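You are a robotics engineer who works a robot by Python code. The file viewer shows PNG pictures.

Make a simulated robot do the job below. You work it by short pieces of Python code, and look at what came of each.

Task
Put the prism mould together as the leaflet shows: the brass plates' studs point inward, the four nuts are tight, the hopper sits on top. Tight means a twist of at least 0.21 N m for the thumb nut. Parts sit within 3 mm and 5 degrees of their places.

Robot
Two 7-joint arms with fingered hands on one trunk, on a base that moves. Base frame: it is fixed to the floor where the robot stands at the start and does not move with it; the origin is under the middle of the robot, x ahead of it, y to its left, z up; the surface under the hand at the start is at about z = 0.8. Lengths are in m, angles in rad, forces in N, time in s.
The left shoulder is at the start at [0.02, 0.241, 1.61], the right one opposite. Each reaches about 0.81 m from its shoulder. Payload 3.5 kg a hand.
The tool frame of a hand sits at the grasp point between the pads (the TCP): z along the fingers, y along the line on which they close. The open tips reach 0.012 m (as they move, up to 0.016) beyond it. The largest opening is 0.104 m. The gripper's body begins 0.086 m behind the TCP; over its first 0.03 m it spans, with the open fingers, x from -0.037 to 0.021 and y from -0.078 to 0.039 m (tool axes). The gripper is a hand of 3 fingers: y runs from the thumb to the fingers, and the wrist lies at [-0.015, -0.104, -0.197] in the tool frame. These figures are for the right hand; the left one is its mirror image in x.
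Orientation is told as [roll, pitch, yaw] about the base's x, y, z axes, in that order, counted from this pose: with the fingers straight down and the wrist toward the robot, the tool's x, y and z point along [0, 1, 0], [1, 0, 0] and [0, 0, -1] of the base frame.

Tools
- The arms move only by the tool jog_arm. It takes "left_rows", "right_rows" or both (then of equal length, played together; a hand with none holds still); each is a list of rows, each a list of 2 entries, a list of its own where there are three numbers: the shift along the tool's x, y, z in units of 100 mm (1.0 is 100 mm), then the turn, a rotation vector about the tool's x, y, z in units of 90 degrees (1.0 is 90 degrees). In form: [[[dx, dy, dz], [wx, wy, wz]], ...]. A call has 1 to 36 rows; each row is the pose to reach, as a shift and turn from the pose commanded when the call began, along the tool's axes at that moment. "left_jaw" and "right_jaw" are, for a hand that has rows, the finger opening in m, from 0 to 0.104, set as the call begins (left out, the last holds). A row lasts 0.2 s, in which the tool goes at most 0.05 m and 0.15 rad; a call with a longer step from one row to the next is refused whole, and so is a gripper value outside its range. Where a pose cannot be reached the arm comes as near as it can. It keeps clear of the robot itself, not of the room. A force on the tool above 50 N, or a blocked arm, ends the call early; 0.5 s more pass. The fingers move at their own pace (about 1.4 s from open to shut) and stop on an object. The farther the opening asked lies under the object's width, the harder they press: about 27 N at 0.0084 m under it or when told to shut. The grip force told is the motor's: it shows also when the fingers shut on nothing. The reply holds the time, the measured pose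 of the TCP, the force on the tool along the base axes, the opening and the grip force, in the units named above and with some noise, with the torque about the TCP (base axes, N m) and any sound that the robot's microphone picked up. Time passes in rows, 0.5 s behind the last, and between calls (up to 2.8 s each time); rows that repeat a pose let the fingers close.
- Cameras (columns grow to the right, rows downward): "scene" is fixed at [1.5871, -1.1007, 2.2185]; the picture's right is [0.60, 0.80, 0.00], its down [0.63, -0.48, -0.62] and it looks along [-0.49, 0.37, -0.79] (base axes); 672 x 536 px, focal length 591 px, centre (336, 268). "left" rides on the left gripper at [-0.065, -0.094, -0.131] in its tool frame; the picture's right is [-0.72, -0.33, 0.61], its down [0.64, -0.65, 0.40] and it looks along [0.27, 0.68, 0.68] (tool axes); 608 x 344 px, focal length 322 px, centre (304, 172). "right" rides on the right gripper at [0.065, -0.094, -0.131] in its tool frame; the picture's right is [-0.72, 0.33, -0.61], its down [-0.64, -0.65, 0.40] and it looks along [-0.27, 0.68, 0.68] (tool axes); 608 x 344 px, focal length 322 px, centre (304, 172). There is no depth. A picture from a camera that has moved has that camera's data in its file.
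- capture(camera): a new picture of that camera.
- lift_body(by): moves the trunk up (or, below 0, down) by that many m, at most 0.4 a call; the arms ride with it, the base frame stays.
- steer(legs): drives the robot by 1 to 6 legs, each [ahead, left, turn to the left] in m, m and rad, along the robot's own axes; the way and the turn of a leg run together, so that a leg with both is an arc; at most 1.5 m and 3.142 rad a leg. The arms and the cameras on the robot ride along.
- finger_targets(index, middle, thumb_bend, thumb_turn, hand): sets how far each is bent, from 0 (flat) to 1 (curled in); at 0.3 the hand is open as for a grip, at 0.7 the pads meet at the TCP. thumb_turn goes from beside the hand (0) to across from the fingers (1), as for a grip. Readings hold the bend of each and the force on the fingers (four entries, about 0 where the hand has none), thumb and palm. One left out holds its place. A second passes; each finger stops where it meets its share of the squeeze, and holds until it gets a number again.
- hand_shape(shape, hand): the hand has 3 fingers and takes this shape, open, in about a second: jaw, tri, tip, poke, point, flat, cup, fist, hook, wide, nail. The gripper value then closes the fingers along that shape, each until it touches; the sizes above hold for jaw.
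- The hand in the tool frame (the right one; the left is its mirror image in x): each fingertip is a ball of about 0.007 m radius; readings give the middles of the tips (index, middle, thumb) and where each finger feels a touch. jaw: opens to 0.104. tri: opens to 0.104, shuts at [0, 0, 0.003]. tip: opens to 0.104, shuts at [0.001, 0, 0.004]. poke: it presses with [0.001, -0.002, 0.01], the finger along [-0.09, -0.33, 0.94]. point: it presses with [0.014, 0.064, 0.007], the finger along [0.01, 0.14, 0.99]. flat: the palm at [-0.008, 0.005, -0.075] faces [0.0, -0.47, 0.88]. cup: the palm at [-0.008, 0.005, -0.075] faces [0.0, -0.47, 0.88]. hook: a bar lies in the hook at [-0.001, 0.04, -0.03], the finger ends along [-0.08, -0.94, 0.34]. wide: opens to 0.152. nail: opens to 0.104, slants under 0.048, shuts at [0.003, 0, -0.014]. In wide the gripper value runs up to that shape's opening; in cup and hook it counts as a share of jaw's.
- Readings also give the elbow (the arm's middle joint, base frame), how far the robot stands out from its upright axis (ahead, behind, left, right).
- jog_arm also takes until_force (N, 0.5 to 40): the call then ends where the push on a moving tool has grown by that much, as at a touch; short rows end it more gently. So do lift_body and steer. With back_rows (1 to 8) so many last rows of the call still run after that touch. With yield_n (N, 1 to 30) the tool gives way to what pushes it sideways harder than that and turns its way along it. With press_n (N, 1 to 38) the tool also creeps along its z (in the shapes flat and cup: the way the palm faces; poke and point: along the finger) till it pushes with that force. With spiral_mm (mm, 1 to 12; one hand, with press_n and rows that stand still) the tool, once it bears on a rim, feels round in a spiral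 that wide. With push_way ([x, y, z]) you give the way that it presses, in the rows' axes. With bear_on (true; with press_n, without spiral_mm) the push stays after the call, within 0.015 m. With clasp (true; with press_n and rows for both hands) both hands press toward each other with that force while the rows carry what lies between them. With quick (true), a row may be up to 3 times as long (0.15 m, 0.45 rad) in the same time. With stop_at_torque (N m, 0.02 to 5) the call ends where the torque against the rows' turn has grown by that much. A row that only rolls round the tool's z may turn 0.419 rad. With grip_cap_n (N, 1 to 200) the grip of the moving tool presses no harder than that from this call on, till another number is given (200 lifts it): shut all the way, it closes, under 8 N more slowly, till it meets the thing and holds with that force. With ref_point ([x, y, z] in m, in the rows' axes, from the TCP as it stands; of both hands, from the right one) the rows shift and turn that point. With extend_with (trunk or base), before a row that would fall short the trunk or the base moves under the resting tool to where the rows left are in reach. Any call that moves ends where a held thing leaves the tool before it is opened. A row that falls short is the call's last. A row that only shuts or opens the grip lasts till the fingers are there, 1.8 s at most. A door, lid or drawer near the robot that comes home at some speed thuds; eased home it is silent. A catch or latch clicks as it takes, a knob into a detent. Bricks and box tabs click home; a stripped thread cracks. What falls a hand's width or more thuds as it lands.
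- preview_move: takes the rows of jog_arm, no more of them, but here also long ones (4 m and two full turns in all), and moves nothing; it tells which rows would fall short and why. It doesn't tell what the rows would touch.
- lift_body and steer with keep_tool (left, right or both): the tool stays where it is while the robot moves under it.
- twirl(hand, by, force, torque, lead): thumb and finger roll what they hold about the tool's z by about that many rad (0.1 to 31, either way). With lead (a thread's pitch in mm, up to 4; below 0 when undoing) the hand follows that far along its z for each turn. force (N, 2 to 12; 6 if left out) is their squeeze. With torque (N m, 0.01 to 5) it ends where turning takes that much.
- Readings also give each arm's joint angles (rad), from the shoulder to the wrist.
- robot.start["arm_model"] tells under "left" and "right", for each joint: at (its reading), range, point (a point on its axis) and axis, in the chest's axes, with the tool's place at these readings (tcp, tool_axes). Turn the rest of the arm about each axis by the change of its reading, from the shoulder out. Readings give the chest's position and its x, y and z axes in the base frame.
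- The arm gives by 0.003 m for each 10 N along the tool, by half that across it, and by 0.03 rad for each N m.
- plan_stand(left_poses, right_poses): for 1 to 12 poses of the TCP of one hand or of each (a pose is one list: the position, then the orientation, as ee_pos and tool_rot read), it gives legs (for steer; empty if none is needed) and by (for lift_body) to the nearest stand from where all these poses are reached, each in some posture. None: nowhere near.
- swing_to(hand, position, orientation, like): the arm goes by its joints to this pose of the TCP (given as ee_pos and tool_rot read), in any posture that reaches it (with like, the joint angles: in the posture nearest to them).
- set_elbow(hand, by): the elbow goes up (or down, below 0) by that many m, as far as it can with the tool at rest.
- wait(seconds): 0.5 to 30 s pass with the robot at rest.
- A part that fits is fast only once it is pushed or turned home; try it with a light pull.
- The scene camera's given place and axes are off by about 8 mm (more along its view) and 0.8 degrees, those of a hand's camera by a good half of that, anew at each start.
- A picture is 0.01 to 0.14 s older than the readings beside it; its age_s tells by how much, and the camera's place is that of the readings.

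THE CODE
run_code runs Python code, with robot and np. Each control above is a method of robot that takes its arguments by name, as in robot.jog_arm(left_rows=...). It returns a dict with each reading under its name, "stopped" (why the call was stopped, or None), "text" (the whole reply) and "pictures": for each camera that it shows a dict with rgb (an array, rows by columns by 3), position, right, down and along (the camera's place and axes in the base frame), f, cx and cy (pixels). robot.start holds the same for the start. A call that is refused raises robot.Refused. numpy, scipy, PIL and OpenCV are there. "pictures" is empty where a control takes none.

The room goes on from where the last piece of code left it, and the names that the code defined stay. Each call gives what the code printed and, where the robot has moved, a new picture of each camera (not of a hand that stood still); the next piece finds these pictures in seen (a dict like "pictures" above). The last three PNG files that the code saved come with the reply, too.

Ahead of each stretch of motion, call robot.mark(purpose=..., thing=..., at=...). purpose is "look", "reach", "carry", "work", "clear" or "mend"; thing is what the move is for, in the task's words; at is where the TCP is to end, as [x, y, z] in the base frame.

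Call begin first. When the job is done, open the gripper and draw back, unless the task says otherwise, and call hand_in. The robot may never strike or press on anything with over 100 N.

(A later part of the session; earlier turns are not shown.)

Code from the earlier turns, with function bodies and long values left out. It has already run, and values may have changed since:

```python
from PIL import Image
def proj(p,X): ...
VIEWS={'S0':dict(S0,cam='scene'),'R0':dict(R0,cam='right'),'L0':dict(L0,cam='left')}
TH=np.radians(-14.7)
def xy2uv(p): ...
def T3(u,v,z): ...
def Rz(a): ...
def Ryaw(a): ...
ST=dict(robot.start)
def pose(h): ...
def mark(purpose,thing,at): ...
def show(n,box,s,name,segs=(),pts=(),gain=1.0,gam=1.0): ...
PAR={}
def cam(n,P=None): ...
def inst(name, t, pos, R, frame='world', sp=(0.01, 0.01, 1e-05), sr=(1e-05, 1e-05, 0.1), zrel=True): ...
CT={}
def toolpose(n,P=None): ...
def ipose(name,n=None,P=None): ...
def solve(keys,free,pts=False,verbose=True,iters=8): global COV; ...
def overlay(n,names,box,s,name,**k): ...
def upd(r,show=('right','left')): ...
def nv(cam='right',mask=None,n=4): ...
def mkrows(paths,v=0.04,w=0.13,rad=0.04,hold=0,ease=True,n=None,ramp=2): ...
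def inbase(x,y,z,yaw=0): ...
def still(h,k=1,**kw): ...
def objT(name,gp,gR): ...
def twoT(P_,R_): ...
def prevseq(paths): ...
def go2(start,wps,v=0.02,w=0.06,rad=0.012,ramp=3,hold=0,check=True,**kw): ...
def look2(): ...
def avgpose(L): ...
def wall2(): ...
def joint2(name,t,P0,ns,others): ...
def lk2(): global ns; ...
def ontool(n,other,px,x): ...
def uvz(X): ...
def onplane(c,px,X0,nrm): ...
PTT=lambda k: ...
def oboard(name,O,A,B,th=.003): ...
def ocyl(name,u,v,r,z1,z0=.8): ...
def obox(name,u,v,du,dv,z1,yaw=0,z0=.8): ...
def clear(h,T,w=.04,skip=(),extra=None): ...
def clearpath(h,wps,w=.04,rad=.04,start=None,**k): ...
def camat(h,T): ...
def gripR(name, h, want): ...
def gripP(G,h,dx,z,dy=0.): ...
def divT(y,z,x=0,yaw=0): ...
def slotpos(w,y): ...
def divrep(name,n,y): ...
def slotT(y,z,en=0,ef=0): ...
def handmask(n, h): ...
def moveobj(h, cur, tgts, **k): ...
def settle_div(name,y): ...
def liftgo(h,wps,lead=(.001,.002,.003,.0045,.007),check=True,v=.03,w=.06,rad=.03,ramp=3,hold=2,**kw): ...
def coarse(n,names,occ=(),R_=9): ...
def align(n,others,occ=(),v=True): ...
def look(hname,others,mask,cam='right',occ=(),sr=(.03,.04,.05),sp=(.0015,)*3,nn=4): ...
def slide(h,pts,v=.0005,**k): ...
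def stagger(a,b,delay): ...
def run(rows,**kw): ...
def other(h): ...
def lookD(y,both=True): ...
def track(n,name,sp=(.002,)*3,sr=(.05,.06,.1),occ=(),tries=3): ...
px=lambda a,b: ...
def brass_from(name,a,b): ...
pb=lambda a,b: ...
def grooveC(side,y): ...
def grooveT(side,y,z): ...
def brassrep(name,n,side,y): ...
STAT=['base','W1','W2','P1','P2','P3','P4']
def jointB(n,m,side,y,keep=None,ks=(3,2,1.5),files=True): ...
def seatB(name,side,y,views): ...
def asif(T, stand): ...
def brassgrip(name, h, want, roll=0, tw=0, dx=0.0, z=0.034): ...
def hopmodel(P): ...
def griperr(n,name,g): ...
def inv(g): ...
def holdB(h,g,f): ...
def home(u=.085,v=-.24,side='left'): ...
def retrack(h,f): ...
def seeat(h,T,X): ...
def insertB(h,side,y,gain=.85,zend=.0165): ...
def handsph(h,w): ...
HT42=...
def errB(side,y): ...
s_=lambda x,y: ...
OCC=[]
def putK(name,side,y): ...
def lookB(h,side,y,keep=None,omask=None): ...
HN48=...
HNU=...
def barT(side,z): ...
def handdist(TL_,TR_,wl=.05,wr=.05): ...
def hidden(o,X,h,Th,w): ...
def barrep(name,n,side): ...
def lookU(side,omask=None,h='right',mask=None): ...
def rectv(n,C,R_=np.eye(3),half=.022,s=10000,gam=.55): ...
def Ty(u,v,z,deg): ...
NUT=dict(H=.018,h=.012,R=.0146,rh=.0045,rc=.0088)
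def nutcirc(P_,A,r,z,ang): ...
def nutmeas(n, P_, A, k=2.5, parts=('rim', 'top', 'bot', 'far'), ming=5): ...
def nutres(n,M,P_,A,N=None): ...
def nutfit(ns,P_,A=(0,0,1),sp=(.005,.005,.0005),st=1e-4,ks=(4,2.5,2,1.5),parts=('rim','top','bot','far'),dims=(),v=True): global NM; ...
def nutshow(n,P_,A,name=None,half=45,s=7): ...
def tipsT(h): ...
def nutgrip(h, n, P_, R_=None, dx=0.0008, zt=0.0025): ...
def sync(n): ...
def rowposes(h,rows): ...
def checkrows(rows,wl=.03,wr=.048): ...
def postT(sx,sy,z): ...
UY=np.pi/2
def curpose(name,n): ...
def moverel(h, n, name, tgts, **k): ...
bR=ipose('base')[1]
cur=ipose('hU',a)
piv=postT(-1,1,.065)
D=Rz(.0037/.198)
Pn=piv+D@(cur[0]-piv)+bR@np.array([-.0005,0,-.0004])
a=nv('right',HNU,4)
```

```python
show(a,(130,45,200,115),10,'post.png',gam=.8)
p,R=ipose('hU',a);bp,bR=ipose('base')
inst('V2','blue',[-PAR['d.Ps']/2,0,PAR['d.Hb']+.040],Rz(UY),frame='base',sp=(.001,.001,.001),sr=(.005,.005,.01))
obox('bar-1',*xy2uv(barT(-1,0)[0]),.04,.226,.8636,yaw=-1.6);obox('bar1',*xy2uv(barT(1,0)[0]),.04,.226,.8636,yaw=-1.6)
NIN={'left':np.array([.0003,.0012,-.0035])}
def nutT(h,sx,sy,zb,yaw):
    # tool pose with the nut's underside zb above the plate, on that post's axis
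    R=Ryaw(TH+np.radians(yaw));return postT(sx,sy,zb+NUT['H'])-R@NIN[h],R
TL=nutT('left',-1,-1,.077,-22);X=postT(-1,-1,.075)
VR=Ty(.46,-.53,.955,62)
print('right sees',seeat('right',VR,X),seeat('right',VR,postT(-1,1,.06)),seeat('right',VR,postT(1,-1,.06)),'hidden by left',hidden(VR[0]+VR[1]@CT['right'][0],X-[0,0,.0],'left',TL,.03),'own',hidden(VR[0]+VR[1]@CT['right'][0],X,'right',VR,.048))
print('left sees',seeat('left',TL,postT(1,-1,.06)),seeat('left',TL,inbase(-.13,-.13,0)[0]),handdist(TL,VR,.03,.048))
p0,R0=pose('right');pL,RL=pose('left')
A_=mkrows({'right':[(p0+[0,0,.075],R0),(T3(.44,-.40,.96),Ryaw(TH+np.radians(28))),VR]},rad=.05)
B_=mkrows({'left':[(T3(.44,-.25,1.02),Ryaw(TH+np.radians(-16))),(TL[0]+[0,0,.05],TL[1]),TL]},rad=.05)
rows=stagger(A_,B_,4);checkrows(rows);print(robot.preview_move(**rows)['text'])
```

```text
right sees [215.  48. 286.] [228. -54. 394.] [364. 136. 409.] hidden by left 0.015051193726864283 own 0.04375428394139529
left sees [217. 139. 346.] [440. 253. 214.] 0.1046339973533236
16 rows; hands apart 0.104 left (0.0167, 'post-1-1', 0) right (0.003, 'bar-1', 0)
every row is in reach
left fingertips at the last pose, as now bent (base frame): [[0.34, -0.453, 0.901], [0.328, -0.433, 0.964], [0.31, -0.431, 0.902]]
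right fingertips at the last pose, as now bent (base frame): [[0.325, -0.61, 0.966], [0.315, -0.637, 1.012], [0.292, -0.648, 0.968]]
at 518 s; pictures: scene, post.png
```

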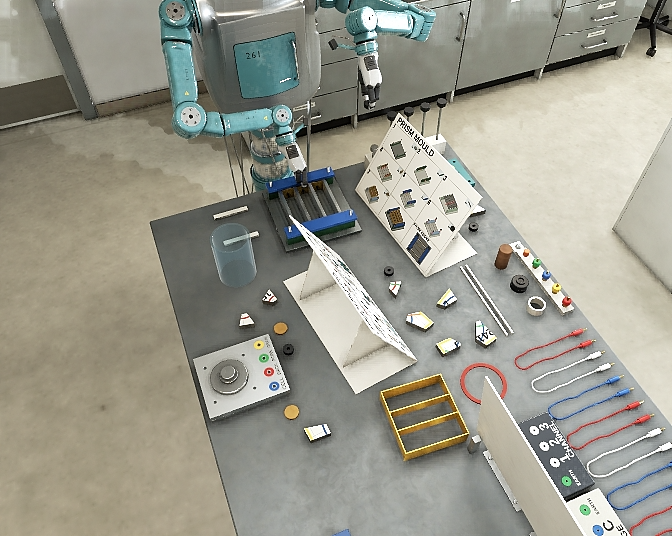

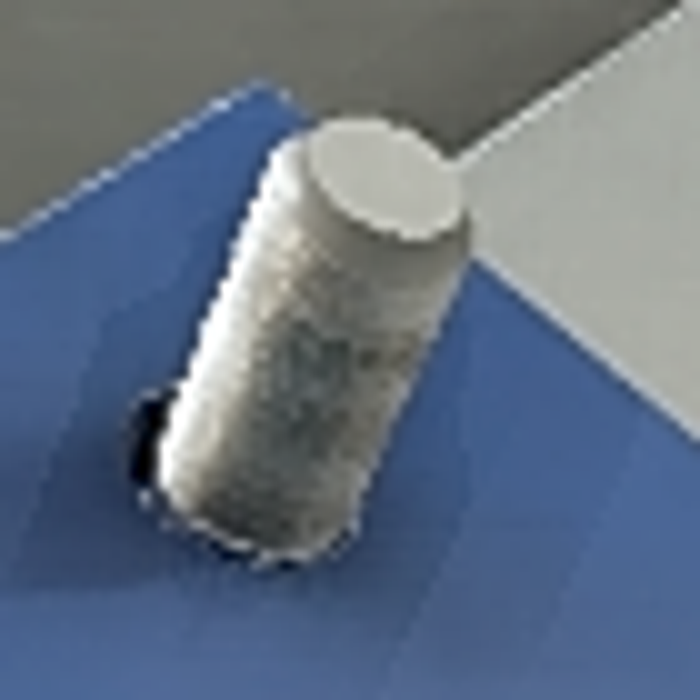

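```python
mark('clear','blue bar',VR[0])
r=still('right',2,right_jaw=.048)
VR=Ty(.455,-.515,.935,62)
p0,R0=pose('right');pL,RL=pose('left')
A_=mkrows({'right':[(p0+[0,0,.085],R0),(T3(.44,-.40,.96),Ryaw(TH+np.radians(28))),VR]},rad=.04)
B_=mkrows({'left':[(T3(.44,-.25,1.02),Ryaw(TH+np.radians(-16))),(TL[0]+[0,0,.05],TL[1]),TL]},rad=.05)
rows=stagger(A_,B_,4);checkrows(rows)
mark('carry','thumb nut',nutT('left',-1,-1,.066,-22)[0])
r=run(rows)
a=nv('right',HN48);VIEWS[a]['mask']=HN48+handmask(a,'left');b=nv('left',HT42)
show(a,(100,0,400,170),4.4,'a.png',gam=.6);show(b,(230,140,480,330),5,'b.png',gam=.55)
```

```text
t=519.3 stopped=None
 right: pos [ 0.3532 -0.3463  0.8489] uv [ 0.4295 -0.2453] rpy° [  2.81  -0.86 -16.1 ] F [-0.5, 0.9, -0.7] T [-0.04, 0.02, -0.01] w 0.048 gf 0.0 ff [0.0, 0.0, 0.1, 0.0, 0.0, 0.0]
 extra {'left_mean force': [-0.03, -0.05, -0.18], 'left_touch': [[0.0, 0.0152, 0.0035], None, [-0.0002, -0.0122, 0.0026]], 'right_mean force': [-0.36, 0.12, -0.1], "right joints allow a turn about the tool's z of": [1.745, -1.571]}
16 rows; hands apart 0.087 left (0.0167, 'post-1-1', 0) right (0.0029, 'bar-1', 0)
t=522.9 stopped=None
 right: pos [ 0.308  -0.6127  0.9313] uv [ 0.4534 -0.5145] rpy° [ 0.11  0.   47.15] F [-0.2, -0.1, -0.4] T [0.0, 0.02, 0.0] w 0.048 gf 0.0 ff [0.1, 0.0, 0.1, 0.0, 0.0, 0.1]
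 left: pos [ 0.3239 -0.4428  0.9041] uv [ 0.4257 -0.3461] rpy° [  0.06  -0.34 -36.73] F [0.8, 0.2, -0.7] T [0.02, -0.01, 0.0] w 0.0254 gf 8.9 ff [7.4, 0.1, 0.0, 0.1, 7.4, 0.1]
 extra {'left_touch': [[-0.001, 0.0151, 0.0028], None, [0.0, -0.0123, 0.0033]], "left joints allow a turn about the tool's z of": [2.443, -0.873], "right joints allow a turn about the tool's z of": [0.0, -2.793]}
at 523 s; pictures: scene, right, left, a.png, b.png
```

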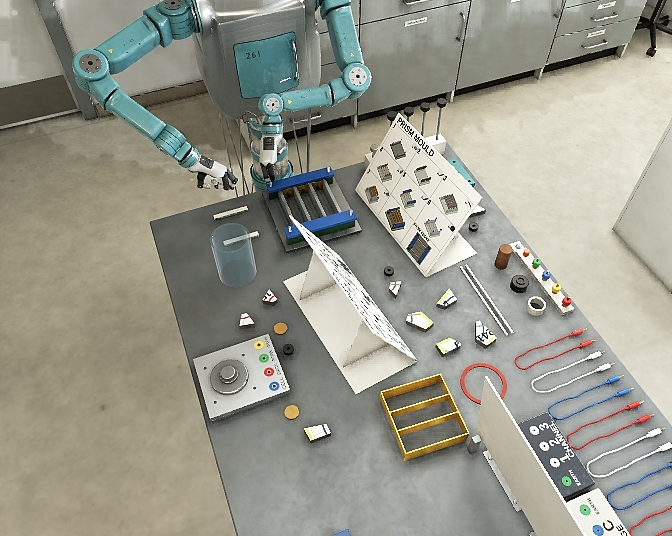

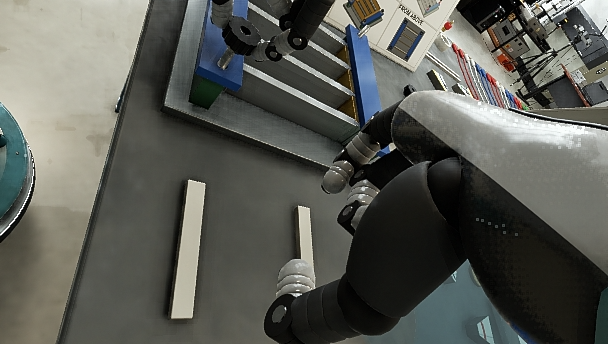

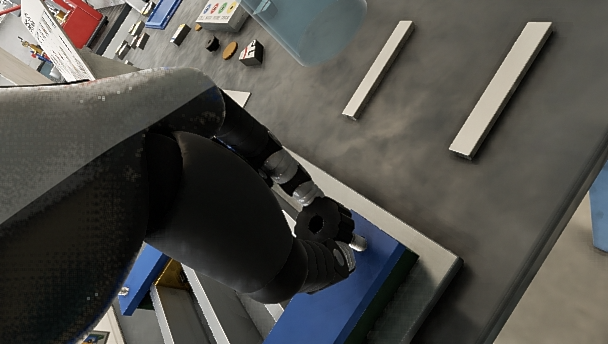

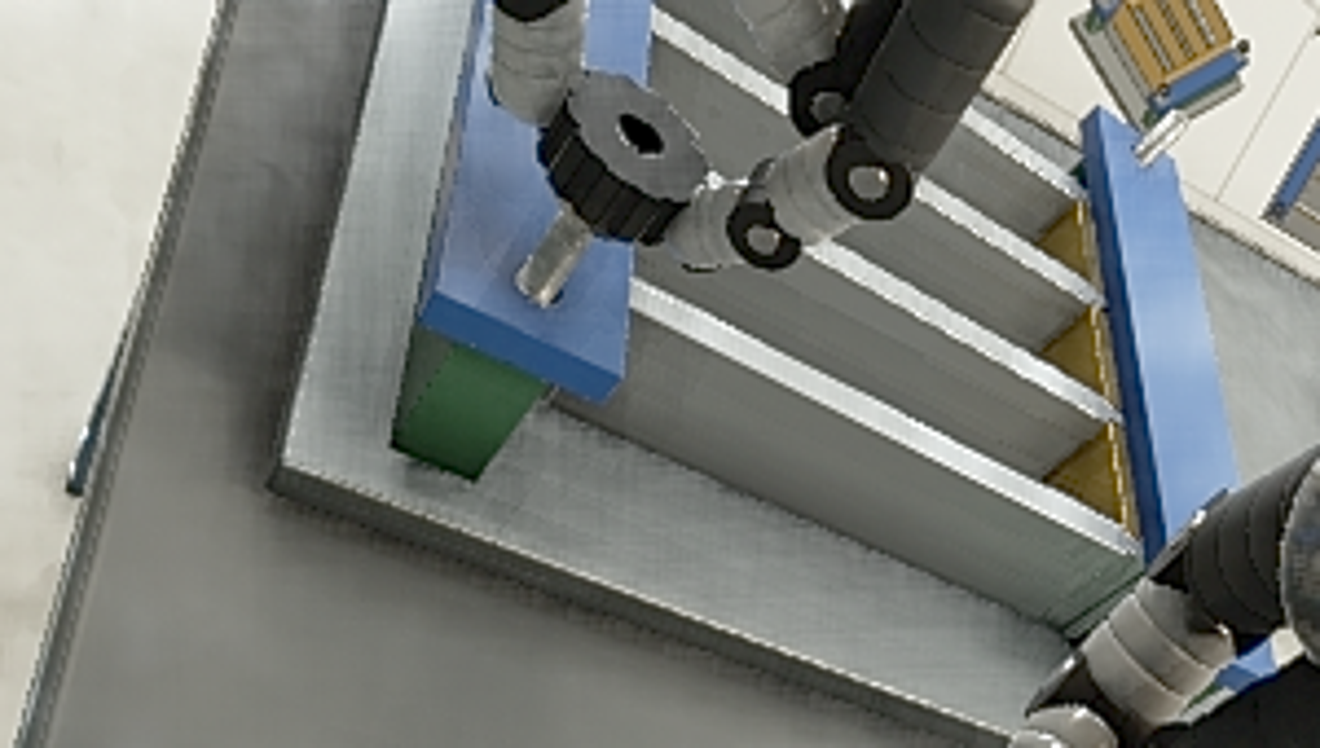

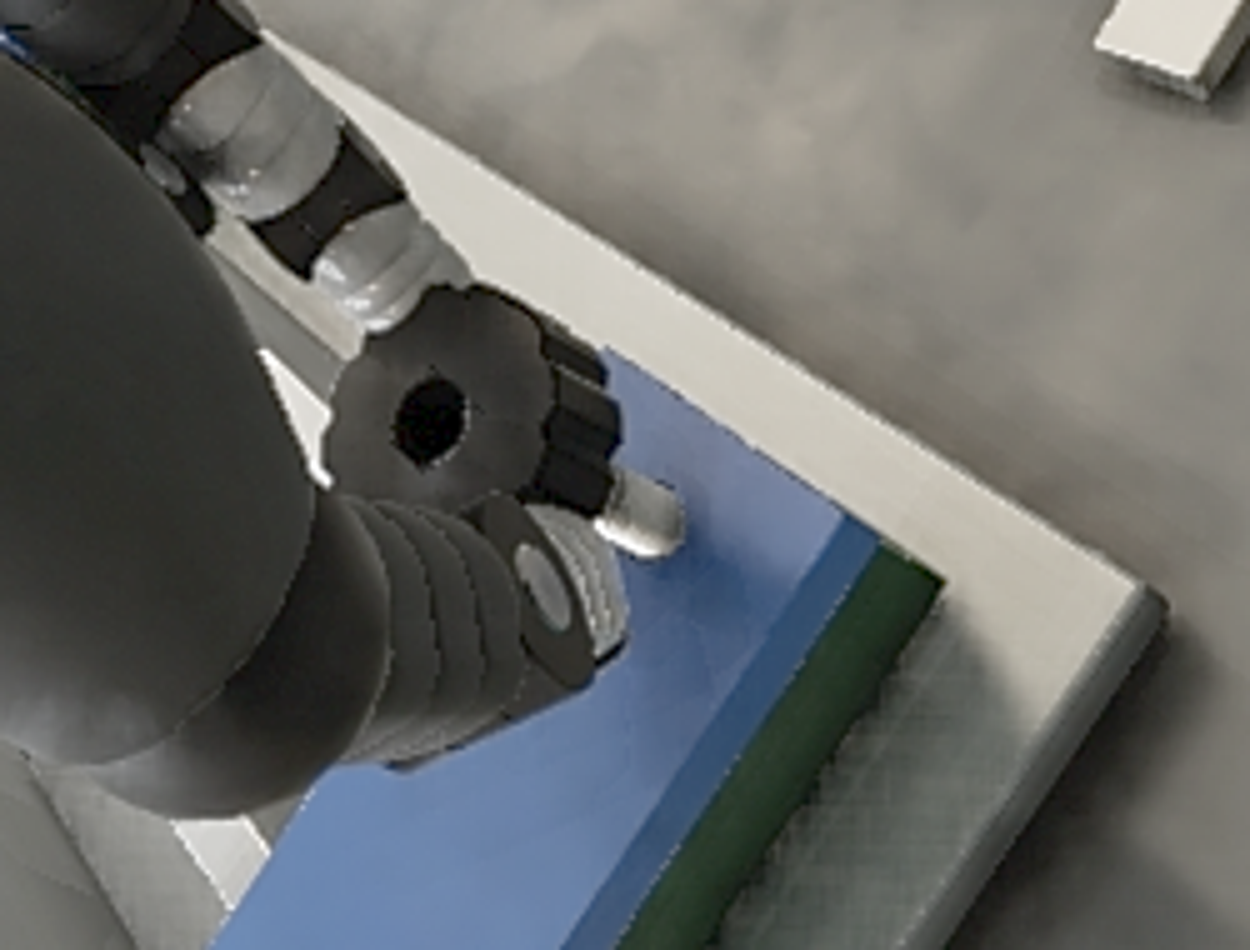

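```python
HTN=[[(294,234),(305,237),(322,240),(329,236),(350,240),(358,265),(351,280),(312,296),(300,297),(272,307),(250,301),(145,245),(97,344),(0,344),(0,82),(195,64),(226,88),(301,164),(326,195),(316,198),(305,208),(292,222)]]
def circmask(n,X,r):
    c=cam(n);uv=proj(c,X);rp=r*c['f']/((X-c['position'])@c['along'])*1.2;return [[(uv[0]+rp*np.cos(t),uv[1]+rp*np.sin(t)) for t in np.linspace(0,2*np.pi,16,endpoint=False)]]
def tipmask(n,h):
    # fingertips of hand h, from the readings, as seen in picture n
    tp,tR=pose(h);out=[]
    for i in(0,2):
        t=np.array(ST[h+'_fingertips'][i]);sg=1 if i==0 else -1
        for d,r in[((0,0,0),.0066),((0,.006*sg,-.008),.007),((0,.012*sg,-.016),.009)]:out+=circmask(n,tp+tR@(t+d),r)
    return out
OCC2=[k for k in OCC if k!='V1'];STAT2=STAT+['V1','V2']
def nutlook(h,sx,sy,n=None,m=None,own=None,oth=None,st=.05,v=True,NO=()):
    o=other(h);n=n or nv(h,own,4);tp,tR=toolpose(n);X=tp+tR@NIN[h];A0=-tR[:,2];ns=[n]
    VIEWS[n]['mask']=own+circmask(n,X-A0*.007,.016)+[q for Y in NO for q in circmask(n,Y,.016)];align(n,STAT2,OCC2,v=v)
    if oth is not None:
        m=m or nv(o,oth,4);VIEWS[m]['mask']=oth+handmask(m,h)+circmask(m,X-A0*.007,.016)+[q for Y in NO for q in circmask(m,Y,.016)];align(m,STAT2,OCC2,v=v);ns.append(m)
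        VIEWS[m]['mask']=oth+tipmask(m,h)
    VIEWS[n]['mask']=own;tp,tR=toolpose(n);X=tp+tR@NIN[h];A0=-tR[:,2]
    P_,A=nutfit(ns,X,A0,sp=(.002,.002,.002),st=st,ks=(3,2,1.5,1.5),v=v)
    bR=ipose('base')[1];d=lambda Y:(bR.T@(Y-postT(sx,sy,0))*1000).round(2)
    print('top off post',d(P_),'underside',d(P_-A*NUT['H']),'lean°',np.degrees((bR.T@A)[:2]).round(2),'| in tool',(tR.T@(P_-tp)*1000).round(2),np.degrees(tR.T@A)[:2].round(2))
    return P_,A,n,m
P_,A,b,a=nutlook('left',-1,-1,b,a,HTN,HN48)
W=Image.new('RGB',(1260,570));W.paste(nutshow(a,P_,A,half=35,s=9),(0,0));W.paste(nutshow(b,P_,A),(630,0));W.save('n.png')
overlay(a,STAT2,(100,0,400,170),4.4,'a.png',gam=.6);overlay(b,STAT2,(100,120,500,344),3.3,'b.png',gam=.55)
```

```text
L224:base n12 med0.63 out3 | L224:W1 n1 med0.04 out0 | L224:W2 n3 med3.75 out2 | L224:P1 n10 med0.60 out0 | L224:P2 n6 med0.53 out0 | L224:P3 n3 med0.51 out0 | L224:V1 n7 med0.30 out0 | L224:V2 n9 med0.60 out1
R223:base n10 med0.82 out0 | R223:W1 n1 med0.30 out0 | R223:W2 n5 med0.44 out0 | R223:P1 n5 med1.56 out1 | R223:P2 n5 med0.41 out0 | R223:P3 n8 med0.39 out0 | R223:P4 n16 med1.23 out0 | R223:V1 n8 med0.52 out0 | R223:V2 n11 med0.90 out2
nut [('L224', {'rim': 35, 'top': 16, 'bot': 17, 'far': 13}, 0.42), ('R223', {'rim': 36, 'top': 20, 'bot': 31, 'far': 31}, 0.41)] sd mm [0.08 0.05 0.08] {}
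top off post [ 0.7   1.26 92.21] underside [ 0.46  0.62 74.23] lean° [0.77 2.01] | in tool [ 1.77  2.81 -1.01] [2.39 0.4 ]
at 523 s; pictures: n.png, a.png, b.png
```

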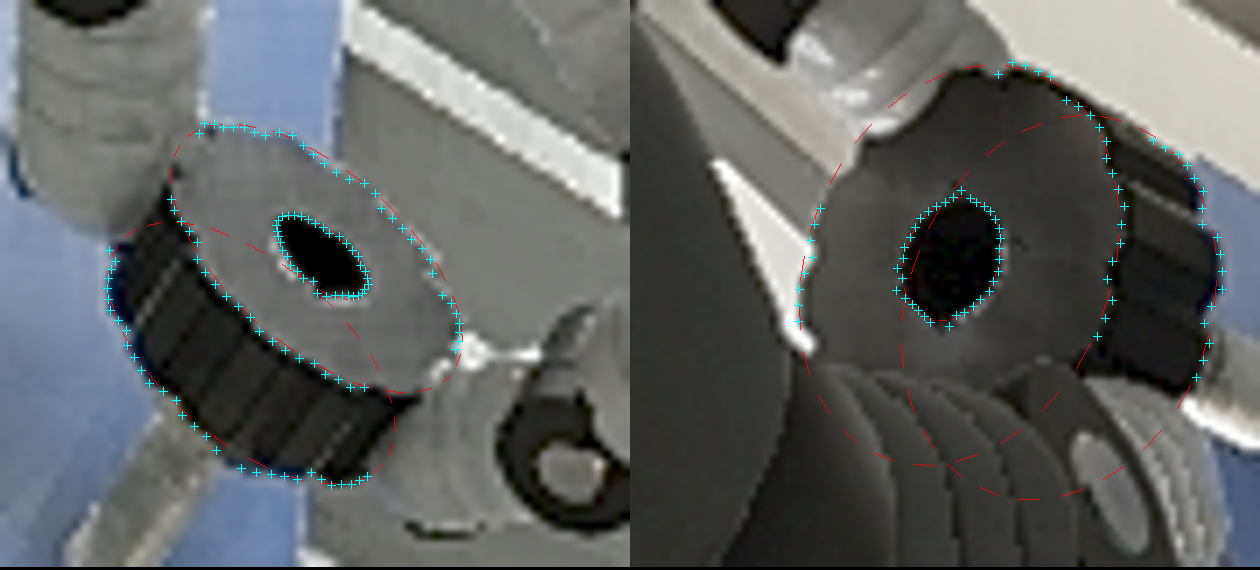

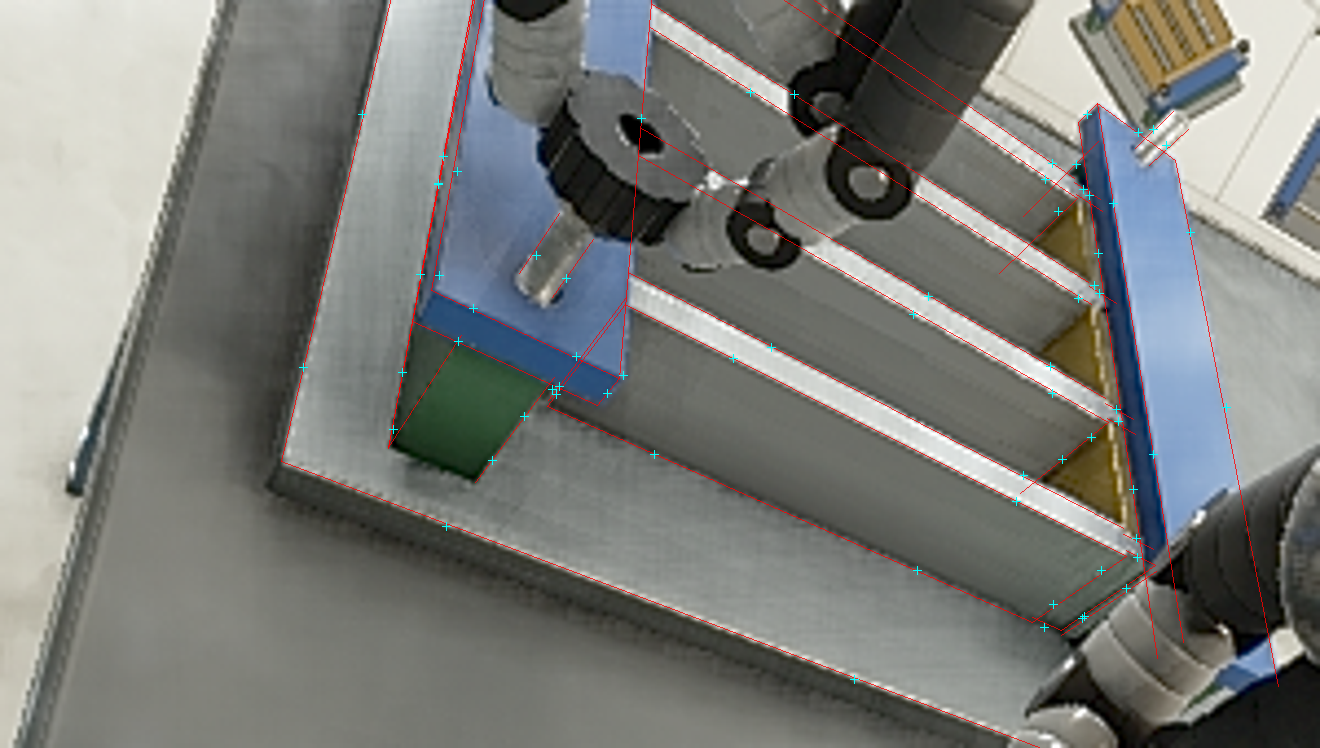

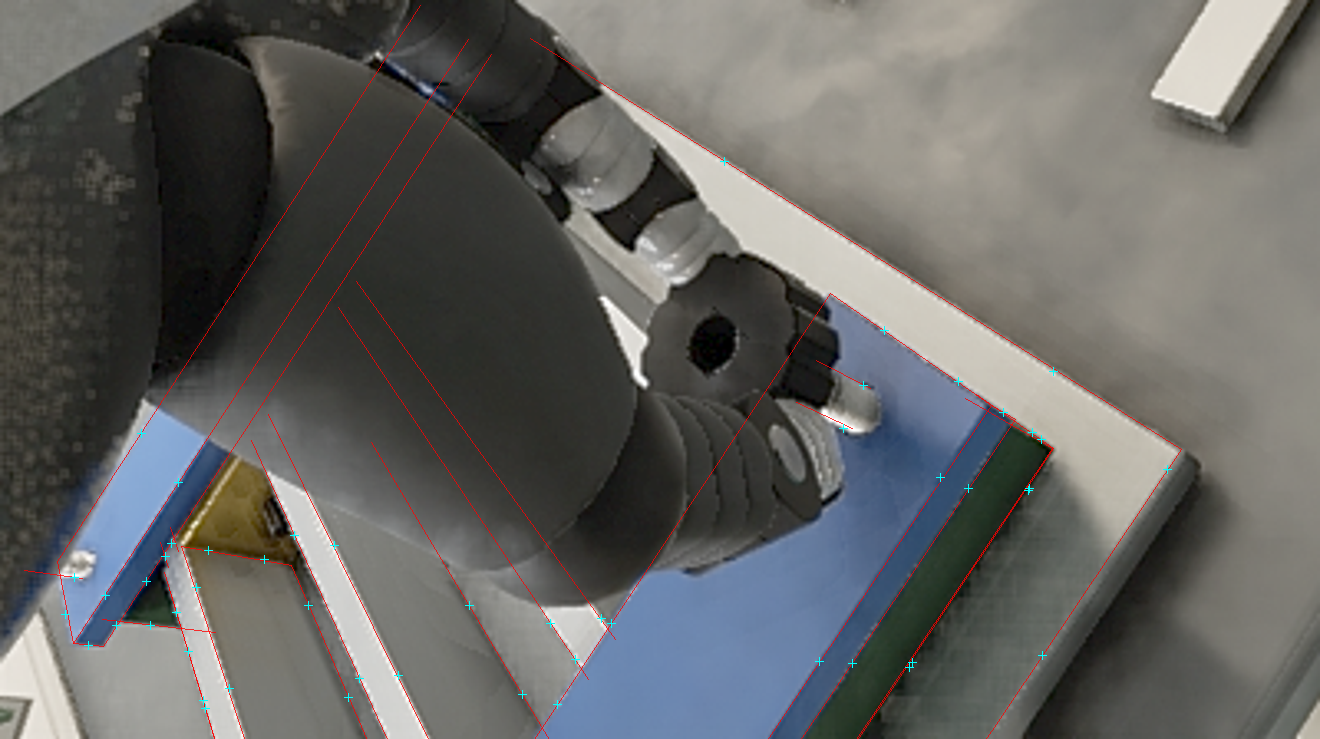

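```python
solve([(q,nm) for q in(a,b) for nm in STAT2],['o.V2.',f'v.{a}.',f'v.{b}.']);barrep('V2',None,-1)
P_,A,b,a=nutlook('left',-1,-1,b,a,HTN,HN48,v=False)
bR=ipose('base')[1];d=bR.T@(P_-A*NUT['H']-postT(-1,-1,0))*1000
mark('work','thumb nut',nutT('left',-1,-1,.05,-22)[0])
r=slide('left',[(-d[0],-d[1],-1.5),(-d[0],-d[1],-16)],v=.001,until_force=2.5)
P_,A,b,a=nutlook('left',-1,-1,None,None,HTN,HN48,v=False)
W=Image.new('RGB',(1260,570));W.paste(nutshow(a,P_,A,half=35,s=9),(0,0));W.paste(nutshow(b,P_,A),(630,0));W.save('n.png')
```

```text
R223:base n10 med0.53 out0 | R223:W1 n1 med0.45 out0 | R223:W2 n5 med0.48 out0 | R223:P1 n5 med1.58 out1 | R223:P2 n5 med0.44 out0 | R223:P3 n8 med0.43 out0 | R223:P4 n16 med1.39 out0 | R223:V1 n8 med0.59 out0 | R223:V2 n11 med0.66 out0 | L224:base n12 med0.64 out2 | L224:W1 n1 med0.14 out0 | L224:W2 n3 med1.41 out0 | L224:P1 n10 med0.70 out0 | L224:P2 n6 med0.68 out0 | L224:P3 n3 med0.36 out0 | L224:V1 n7 med0.10 out0 | L224:V2 n9 med0.44 out0
 right hole off post mm [ 0.34 -0.06 40.9 ] | left  hole off post mm [-0.85 -0.07 40.75] | lean° [0.2  0.05]
top off post [ 0.87  1.16 92.76] underside [ 0.56  0.49 74.77] lean° [0.99 2.14] | in tool [ 1.55  2.42 -1.48] [2.54 0.51]
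t=526.8 stopped=None
 left: pos [ 0.3247 -0.4429  0.8881] uv [ 0.4265 -0.346 ] rpy° [  0.06  -0.34 -36.73] F [-0.3, -0.8, -0.6] T [0.02, -0.02, 0.01] w 0.0238 gf 9.3 ff [6.9, 0.1, 0.0, 0.1, 6.9, 0.0]
 extra {'left_touch': [[-0.0001, 0.0156, 0.0042], None, [-0.0005, -0.0119, 0.0026]], "left joints allow a turn about the tool's z of": [2.269, -0.873]}
top off post [ 0.62  0.15 77.53] underside [ 0.16 -0.72 59.56] lean° [1.47 2.77] | in tool [ 1.23  2.87 -1.44] [3.18 0.79]
at 527 s; pictures: scene, left, n.png
```

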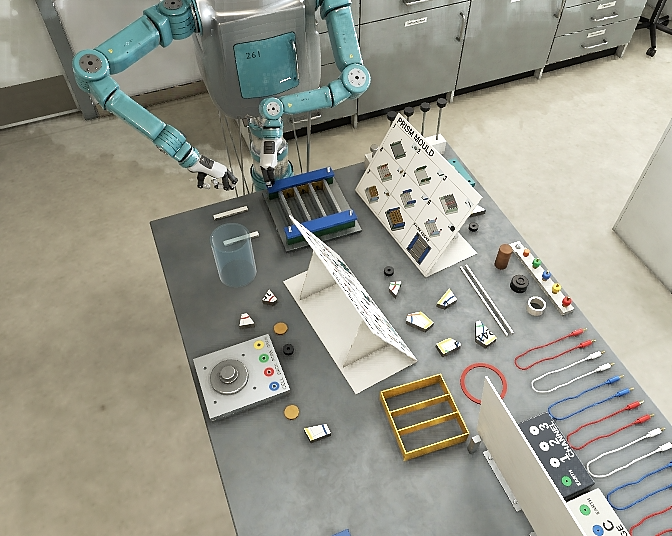

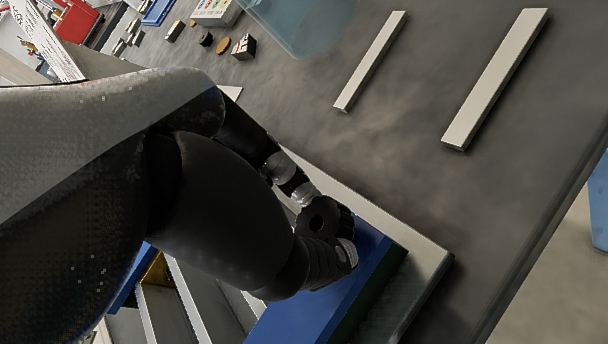

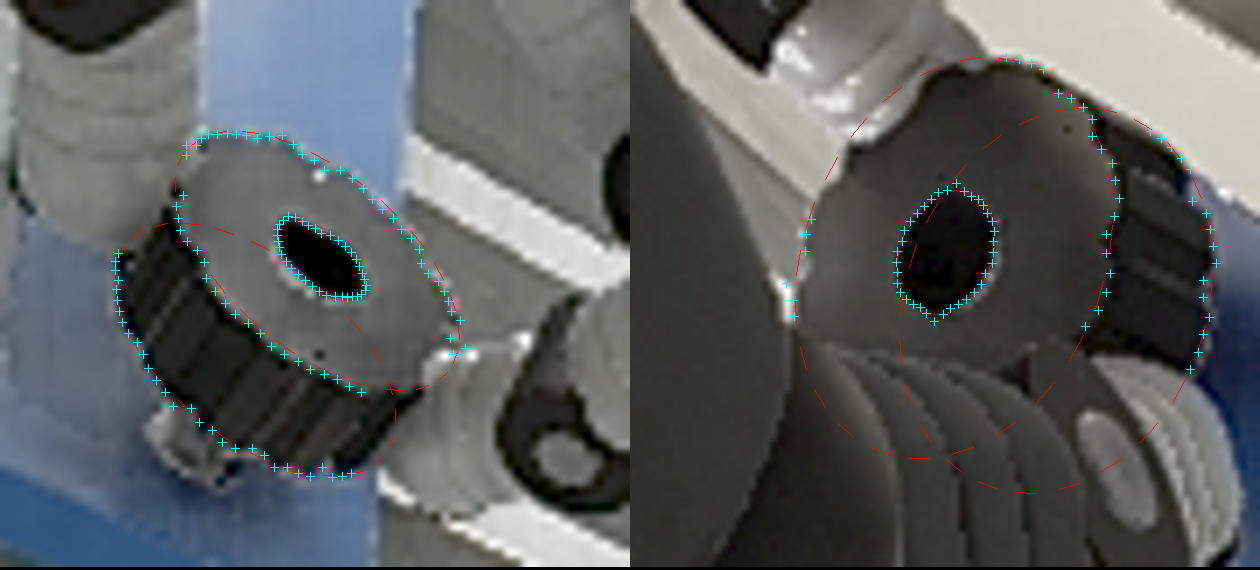

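```python
r=slide('left',[(0,0,-10.5)],v=.0008,until_force=2.5)
P_,A,b,a=nutlook('left',-1,-1,None,None,HTN,HN48,v=False)
W=Image.new('RGB',(1260,570));W.paste(nutshow(a,P_,A,half=35,s=9),(0,0));W.paste(nutshow(b,P_,A),(630,0));W.save('n.png');print(r['text'][-500:])
```

```text
t=529.3 stopped=stopped in row 10 (left hand): the force on the tool changed by as much as was asked; the commanded pose now lies on the row's line, as far along as the tool got
 left: pos [ 0.3233 -0.4433  0.8845] uv [ 0.4252 -0.3467] rpy° [  0.06  -0.34 -36.73] F [0.7, 0.1, 0.7] T [0.02, 0.03, 0.04] w 0.0272 gf 8.9 ff [7.3, 0.0, 0.0, 0.0, 7.4, 0.1]
 extra {'left_touch': [[0.0, 0.0153, 0.0033], None, [-0.0001, -0.0134, 0.0029]], "left joints allow a turn about the tool's z of": [2.269, -0.873], 'stopped in row 10 (left hand)': "the force on the tool changed by as much as was asked; the commanded pose now lies on the row's line, as far along as the tool got"}
top off post [ 0.33  0.33 73.37] underside [ 0.15 -0.35 55.39] lean° [0.58 2.15] | in tool [ 1.31  2.21 -1.92] [2.25 0.21]
1.2598]
left joints allow a turn about the tool's z of: [2.269, -0.873]
trunk travel left (down, up): [-0.388, 0.366]
robot x, y, heading: [-0.0231, -0.2505, -0.257]
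stands out: [0.453, 0.24, 0.301, 0.581]
chest position: [0.001, -0.253, 1.293]
chest axes: [[0.9657, -0.2508, -0.0679], [0.2513, 0.9679, -0.0001], [0.0657, -0.017, 0.9977]]
stopped in row 10 (left hand): the force on the tool changed by as much as was asked; the commanded pose now lies on the row's line, as far along as the tool got
at 529 s; pictures: scene, left, n.png
```

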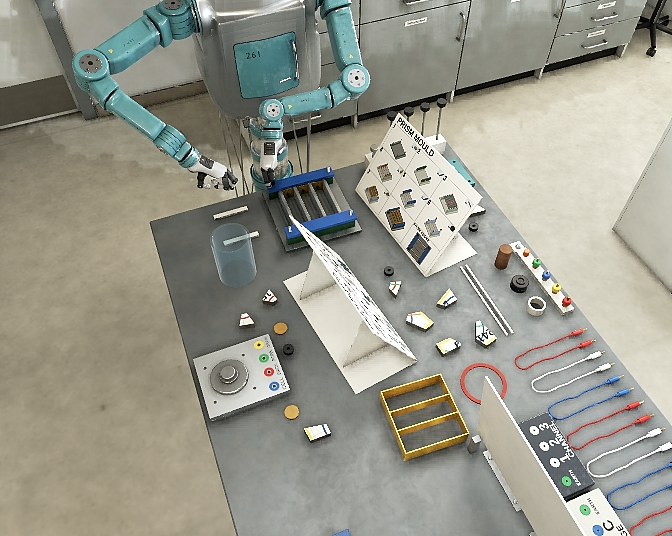

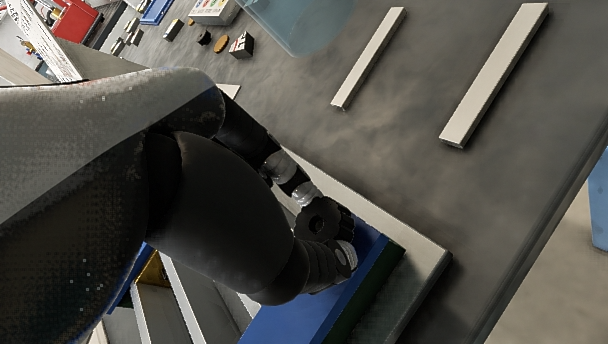

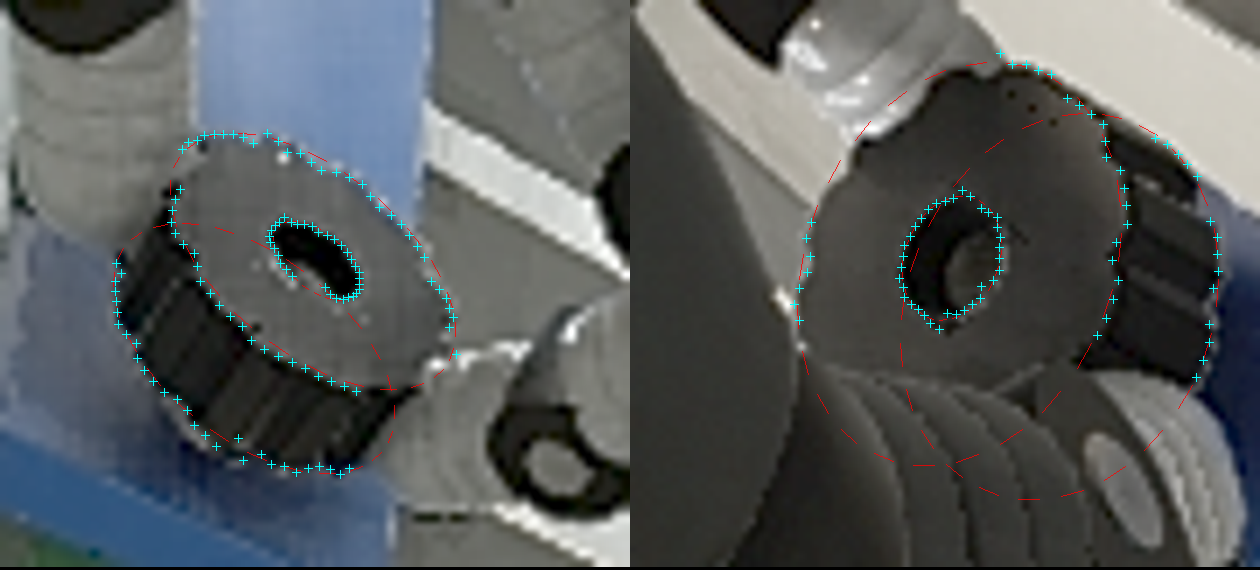

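```python
r=upd(robot.twirl(hand='left',by=6.3,force=6,torque=.15,lead=1.25),['left']);print(r['text'][-700:])
P_,A,b,a=nutlook('left',-1,-1,None,None,HT42,HN48,v=False)
W=Image.new('RGB',(1260,570));W.paste(nutshow(a,P_,A,half=35,s=9),(0,0));W.paste(nutshow(b,P_,A),(630,0));W.save('n.png')
```

```text
t=551.8 stopped=None
 left: pos [ 0.3243 -0.4423  0.8838] uv [ 0.4259 -0.3455] rpy° [  0.06  -0.34 -36.73] F [0.9, 0.0, 0.2] T [-0.02, -0.01, 0.01] w 0.0359 gf 0.0 ff [0.1, 0.1, 0.1, 0.1, 0.0, 0.0]
 extra {'fingers rolled': 6.266, 'strokes': 11}
.1]
right_torque: [-0.01, 0.0, 0.02]
right_grip_width: 0.048
right_finger_force: 0.0
right_shape: nail
right_bend: [0.6, 0.93, 0.38, 1.0]
right_finger forces: [0.0, 0.1, 0.0, 0.0, 0.1, 0.0]
right_fingertips: [[0.0012, 0.0311, -0.0139], [-0.0094, -0.0029, -0.048], [0.0009, -0.032, -0.0138]]
right_joint angles: [1.478, 1.199, -1.937, 1.862, 1.777, -0.524, -0.658]
right_elbow: [0.014, -0.7888, 1.2598]
trunk travel left (down, up): [-0.388, 0.366]
robot x, y, heading: [-0.0231, -0.2505, -0.257]
stands out: [0.453, 0.24, 0.301, 0.581]
chest position: [0.0011, -0.2531, 1.293]
chest axes: [[0.9657, -0.2507, -0.068], [0.2513, 0.9679, 0.0], [0.0658, -0.0171, 0.9977]]
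fingers rolled: 6.266
strokes: 11
top off post [ 0.41  0.51 71.56] underside [-0.1  -0.24 53.58] lean° [1.62 2.37] | in tool [ 1.64  2.36 -1.39] [2.91 1.05]
at 552 s; pictures: scene, left, n.png
```

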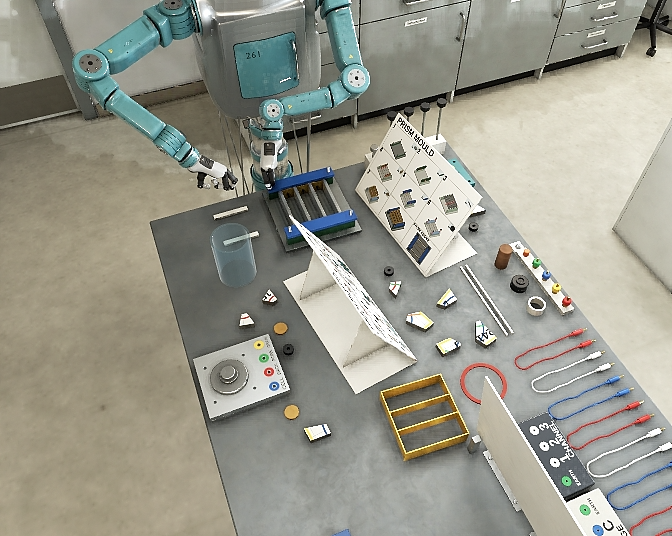

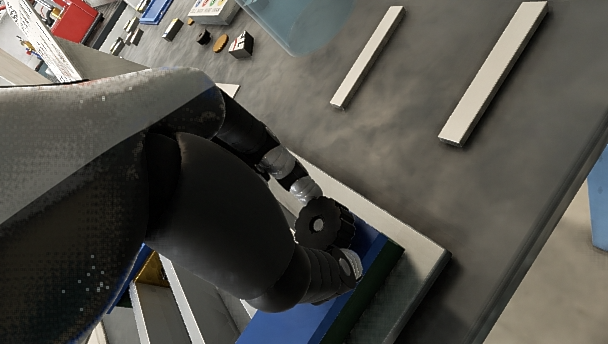

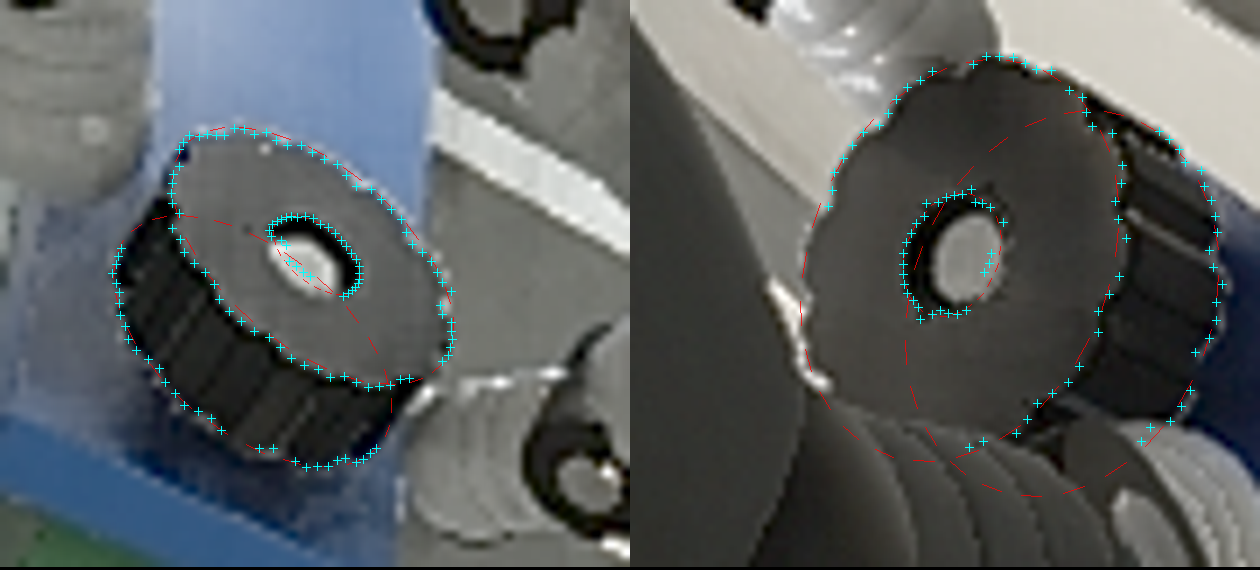

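```python
r=still('left',1,grip_cap_n=200)
r=upd(robot.twirl(hand='left',by=22,force=6,torque=.28,lead=1.5),['left']);print(r['text'][-330:])
P_,A,b,a=nutlook('left',-1,-1,None,None,HT42,HN48,v=False)
W=Image.new('RGB',(1260,570));W.paste(nutshow(a,P_,A,half=35,s=9),(0,0));W.paste(nutshow(b,P_,A),(630,0));W.save('n.png')
```

```text
t=552.1 stopped=None
 left: pos [ 0.3243 -0.4424  0.8838] uv [ 0.4259 -0.3456] rpy° [  0.06  -0.34 -36.73] F [-0.7, 0.3, -0.7] T [0.0, 0.01, 0.01] w 0.0321 gf 0.2 ff [0.0, 0.0, 0.1, 0.0, 0.0, 0.0]
 extra {'left_mean force': [-0.33, -0.08, 0.3], 'right_mean force': [-0.1, -0.05, 0.57], "left joints allow a turn about the tool's z of": [2.269, -0.873]}
t=629.0 stopped=None
 left: pos [ 0.3186 -0.4283  0.8814] uv [ 0.4169 -0.3334] rpy° [  -1.2    -0.06 -145.93] F [-0.2, 0.4, 0.5] T [-0.02, 0.0, -0.01] w 0.0317 gf 0.1 ff [0.1, 0.0, 0.1, 0.1, 0.0, 0.1]
 extra {'left_mean force': [-0.49, 0.83, -0.04], 'right_mean force': [0.08, -0.18, 0.05], 'fingers rolled': 17.523, 'strokes': 26}
lbow: [0.014, -0.7888, 1.2598]
trunk travel left (down, up): [-0.388, 0.366]
robot x, y, heading: [-0.0231, -0.2505, -0.257]
stands out: [0.52, 0.24, 0.295, 0.581]
chest position: [0.0005, -0.2549, 1.2952]
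chest axes: [[0.9657, -0.2508, -0.0676], [0.2513, 0.9679, 0.0], [0.0655, -0.017, 0.9977]]
fingers rolled: 17.523
strokes: 26
top off post [-10.1    9.57  70.27] underside [-9.44  9.95 52.28] lean° [-2.13 -1.23] | in tool [ 0.26  2.12 -2.99] [-1.98  2.49]
at 629 s; pictures: scene, left, n.png
```

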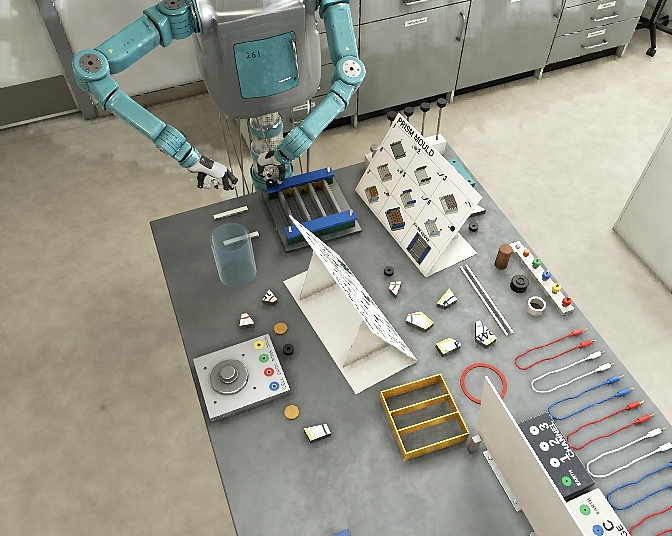

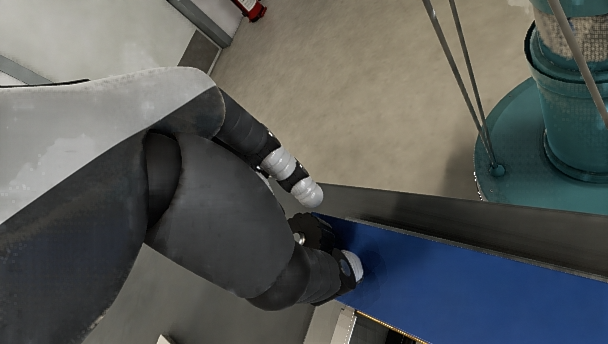

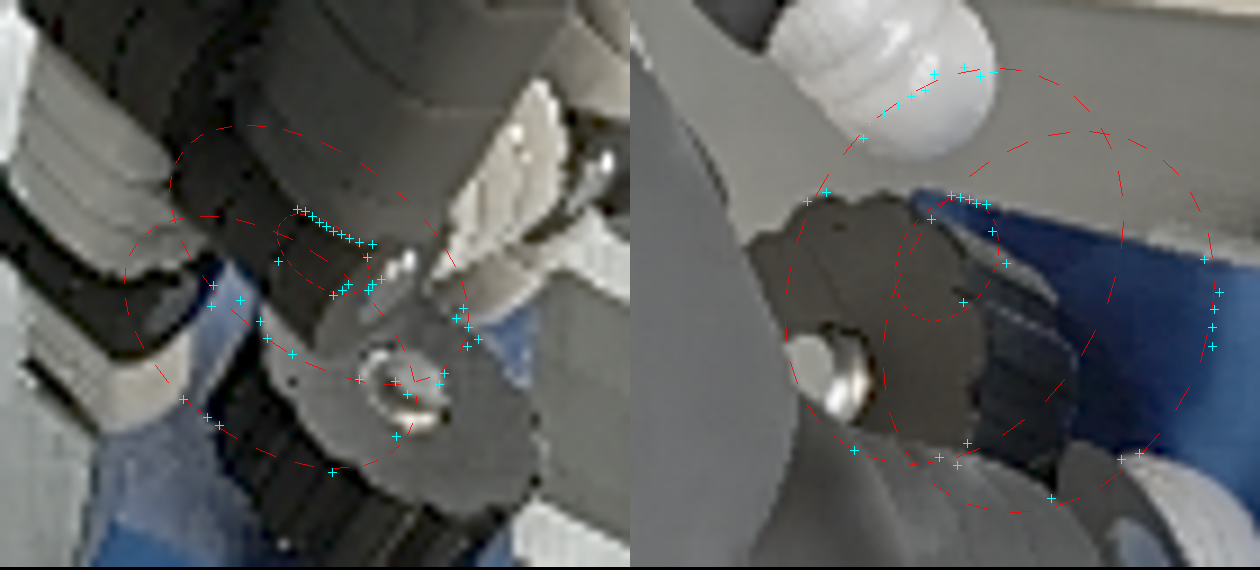

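```python
print(r['text']);print({k:v for k,v in r.items() if k not in('text','pictures') and not k.startswith(('left_','right_'))})
print([round(PAR[f'v.{a}.{i}'],4) for i in range(6)],[round(PAR[f'v.R223.{i}'],4) for i in range(6)])
d=np.abs(VIEWS[a]['rgb'].astype(int)-VIEWS['R223']['rgb'].astype(int)).clip(0,60)*4
Image.fromarray(d.astype(np.uint8)).resize((1216,688)).save('d.png');show(a,(100,0,400,170),4.4,'a.png',gam=.6)
```

```text
time_s: 629.0
left_ee_pos: [0.3186, -0.4283, 0.8814]
left_tool_rot: [-0.021, -0.001, -2.547]
left_wrist_force: [-0.2, 0.4, 0.5]
left_mean force: [-0.49, 0.83, -0.04]
left_torque: [-0.02, 0.0, -0.01]
left_grip_width: 0.0317
left_finger_force: 0.1
left_shape: tip
left_bend: [0.56, 0.93, 0.57, 1.0]
left_finger forces: [0.1, 0.0, 0.1, 0.1, 0.0, 0.1]
left_fingertips: [[0.0003, 0.0235, 0.0036], [0.0091, -0.004, -0.0476], [-0.0004, -0.0243, 0.003]]
left_joint angles: [1.115, -0.038, -1.485, 0.995, 1.728, -1.229, -1.408]
left_elbow: [0.3187, -0.132, 1.146]
right_ee_pos: [0.308, -0.6126, 0.9314]
right_tool_rot: [0.002, 0.0, 0.823]
right_wrist_force: [-0.6, -0.1, 0.8]
right_mean force: [0.08, -0.18, 0.05]
right_torque: [0.02, 0.0, -0.01]
right_grip_width: 0.048
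right_finger_force: 0.2
right_shape: nail
right_bend: [0.6, 0.93, 0.38, 1.0]
right_finger forces: [0.0, 0.0, 0.0, 0.0, 0.0, 0.0]
right_fingertips: [[0.0012, 0.0311, -0.0139], [-0.0094, -0.0029, -0.048], [0.0009, -0.032, -0.0138]]
right_joint angles: [1.477, 1.197, -1.937, 1.861, 1.778, -0.522, -0.66]
right_elbow: [0.014, -0.7888, 1.2598]
trunk travel left (down, up): [-0.388, 0.366]
robot x, y, heading: [-0.0231, -0.2505, -0.257]
stands out: [0.52, 0.24, 0.295, 0.581]
chest position: [0.0005, -0.2549, 1.2952]
chest axes: [[0.9657, -0.2508, -0.0676], [0.2513, 0.9679, 0.0], [0.0655, -0.017, 0.9977]]
fingers rolled: 17.523
strokes: 26
{'stopped': None, 'time_s': 629.0, 'trunk travel left (down, up)': [-0.388, 0.366], 'robot x, y, heading': [-0.0231, -0.2505, -0.257], 'stands out': [0.52, 0.24, 0.295, 0.581], 'chest position': [0.0005, -0.2549, 1.2952], 'chest axes': [[0.9657, -0.2508, -0.0676], [0.2513, 0.9679, 0.0], [0.0655, -0.017, 0.9977]], 'fingers rolled': 17.523, 'strokes': 26}
[0.0021, -0.0004, -0.0016, -0.0004, 0.001, -0.0015] [0.0017, -0.0004, -0.001, -0.001, 0.0004, -0.0018]
at 629 s; pictures: d.png, a.png
```

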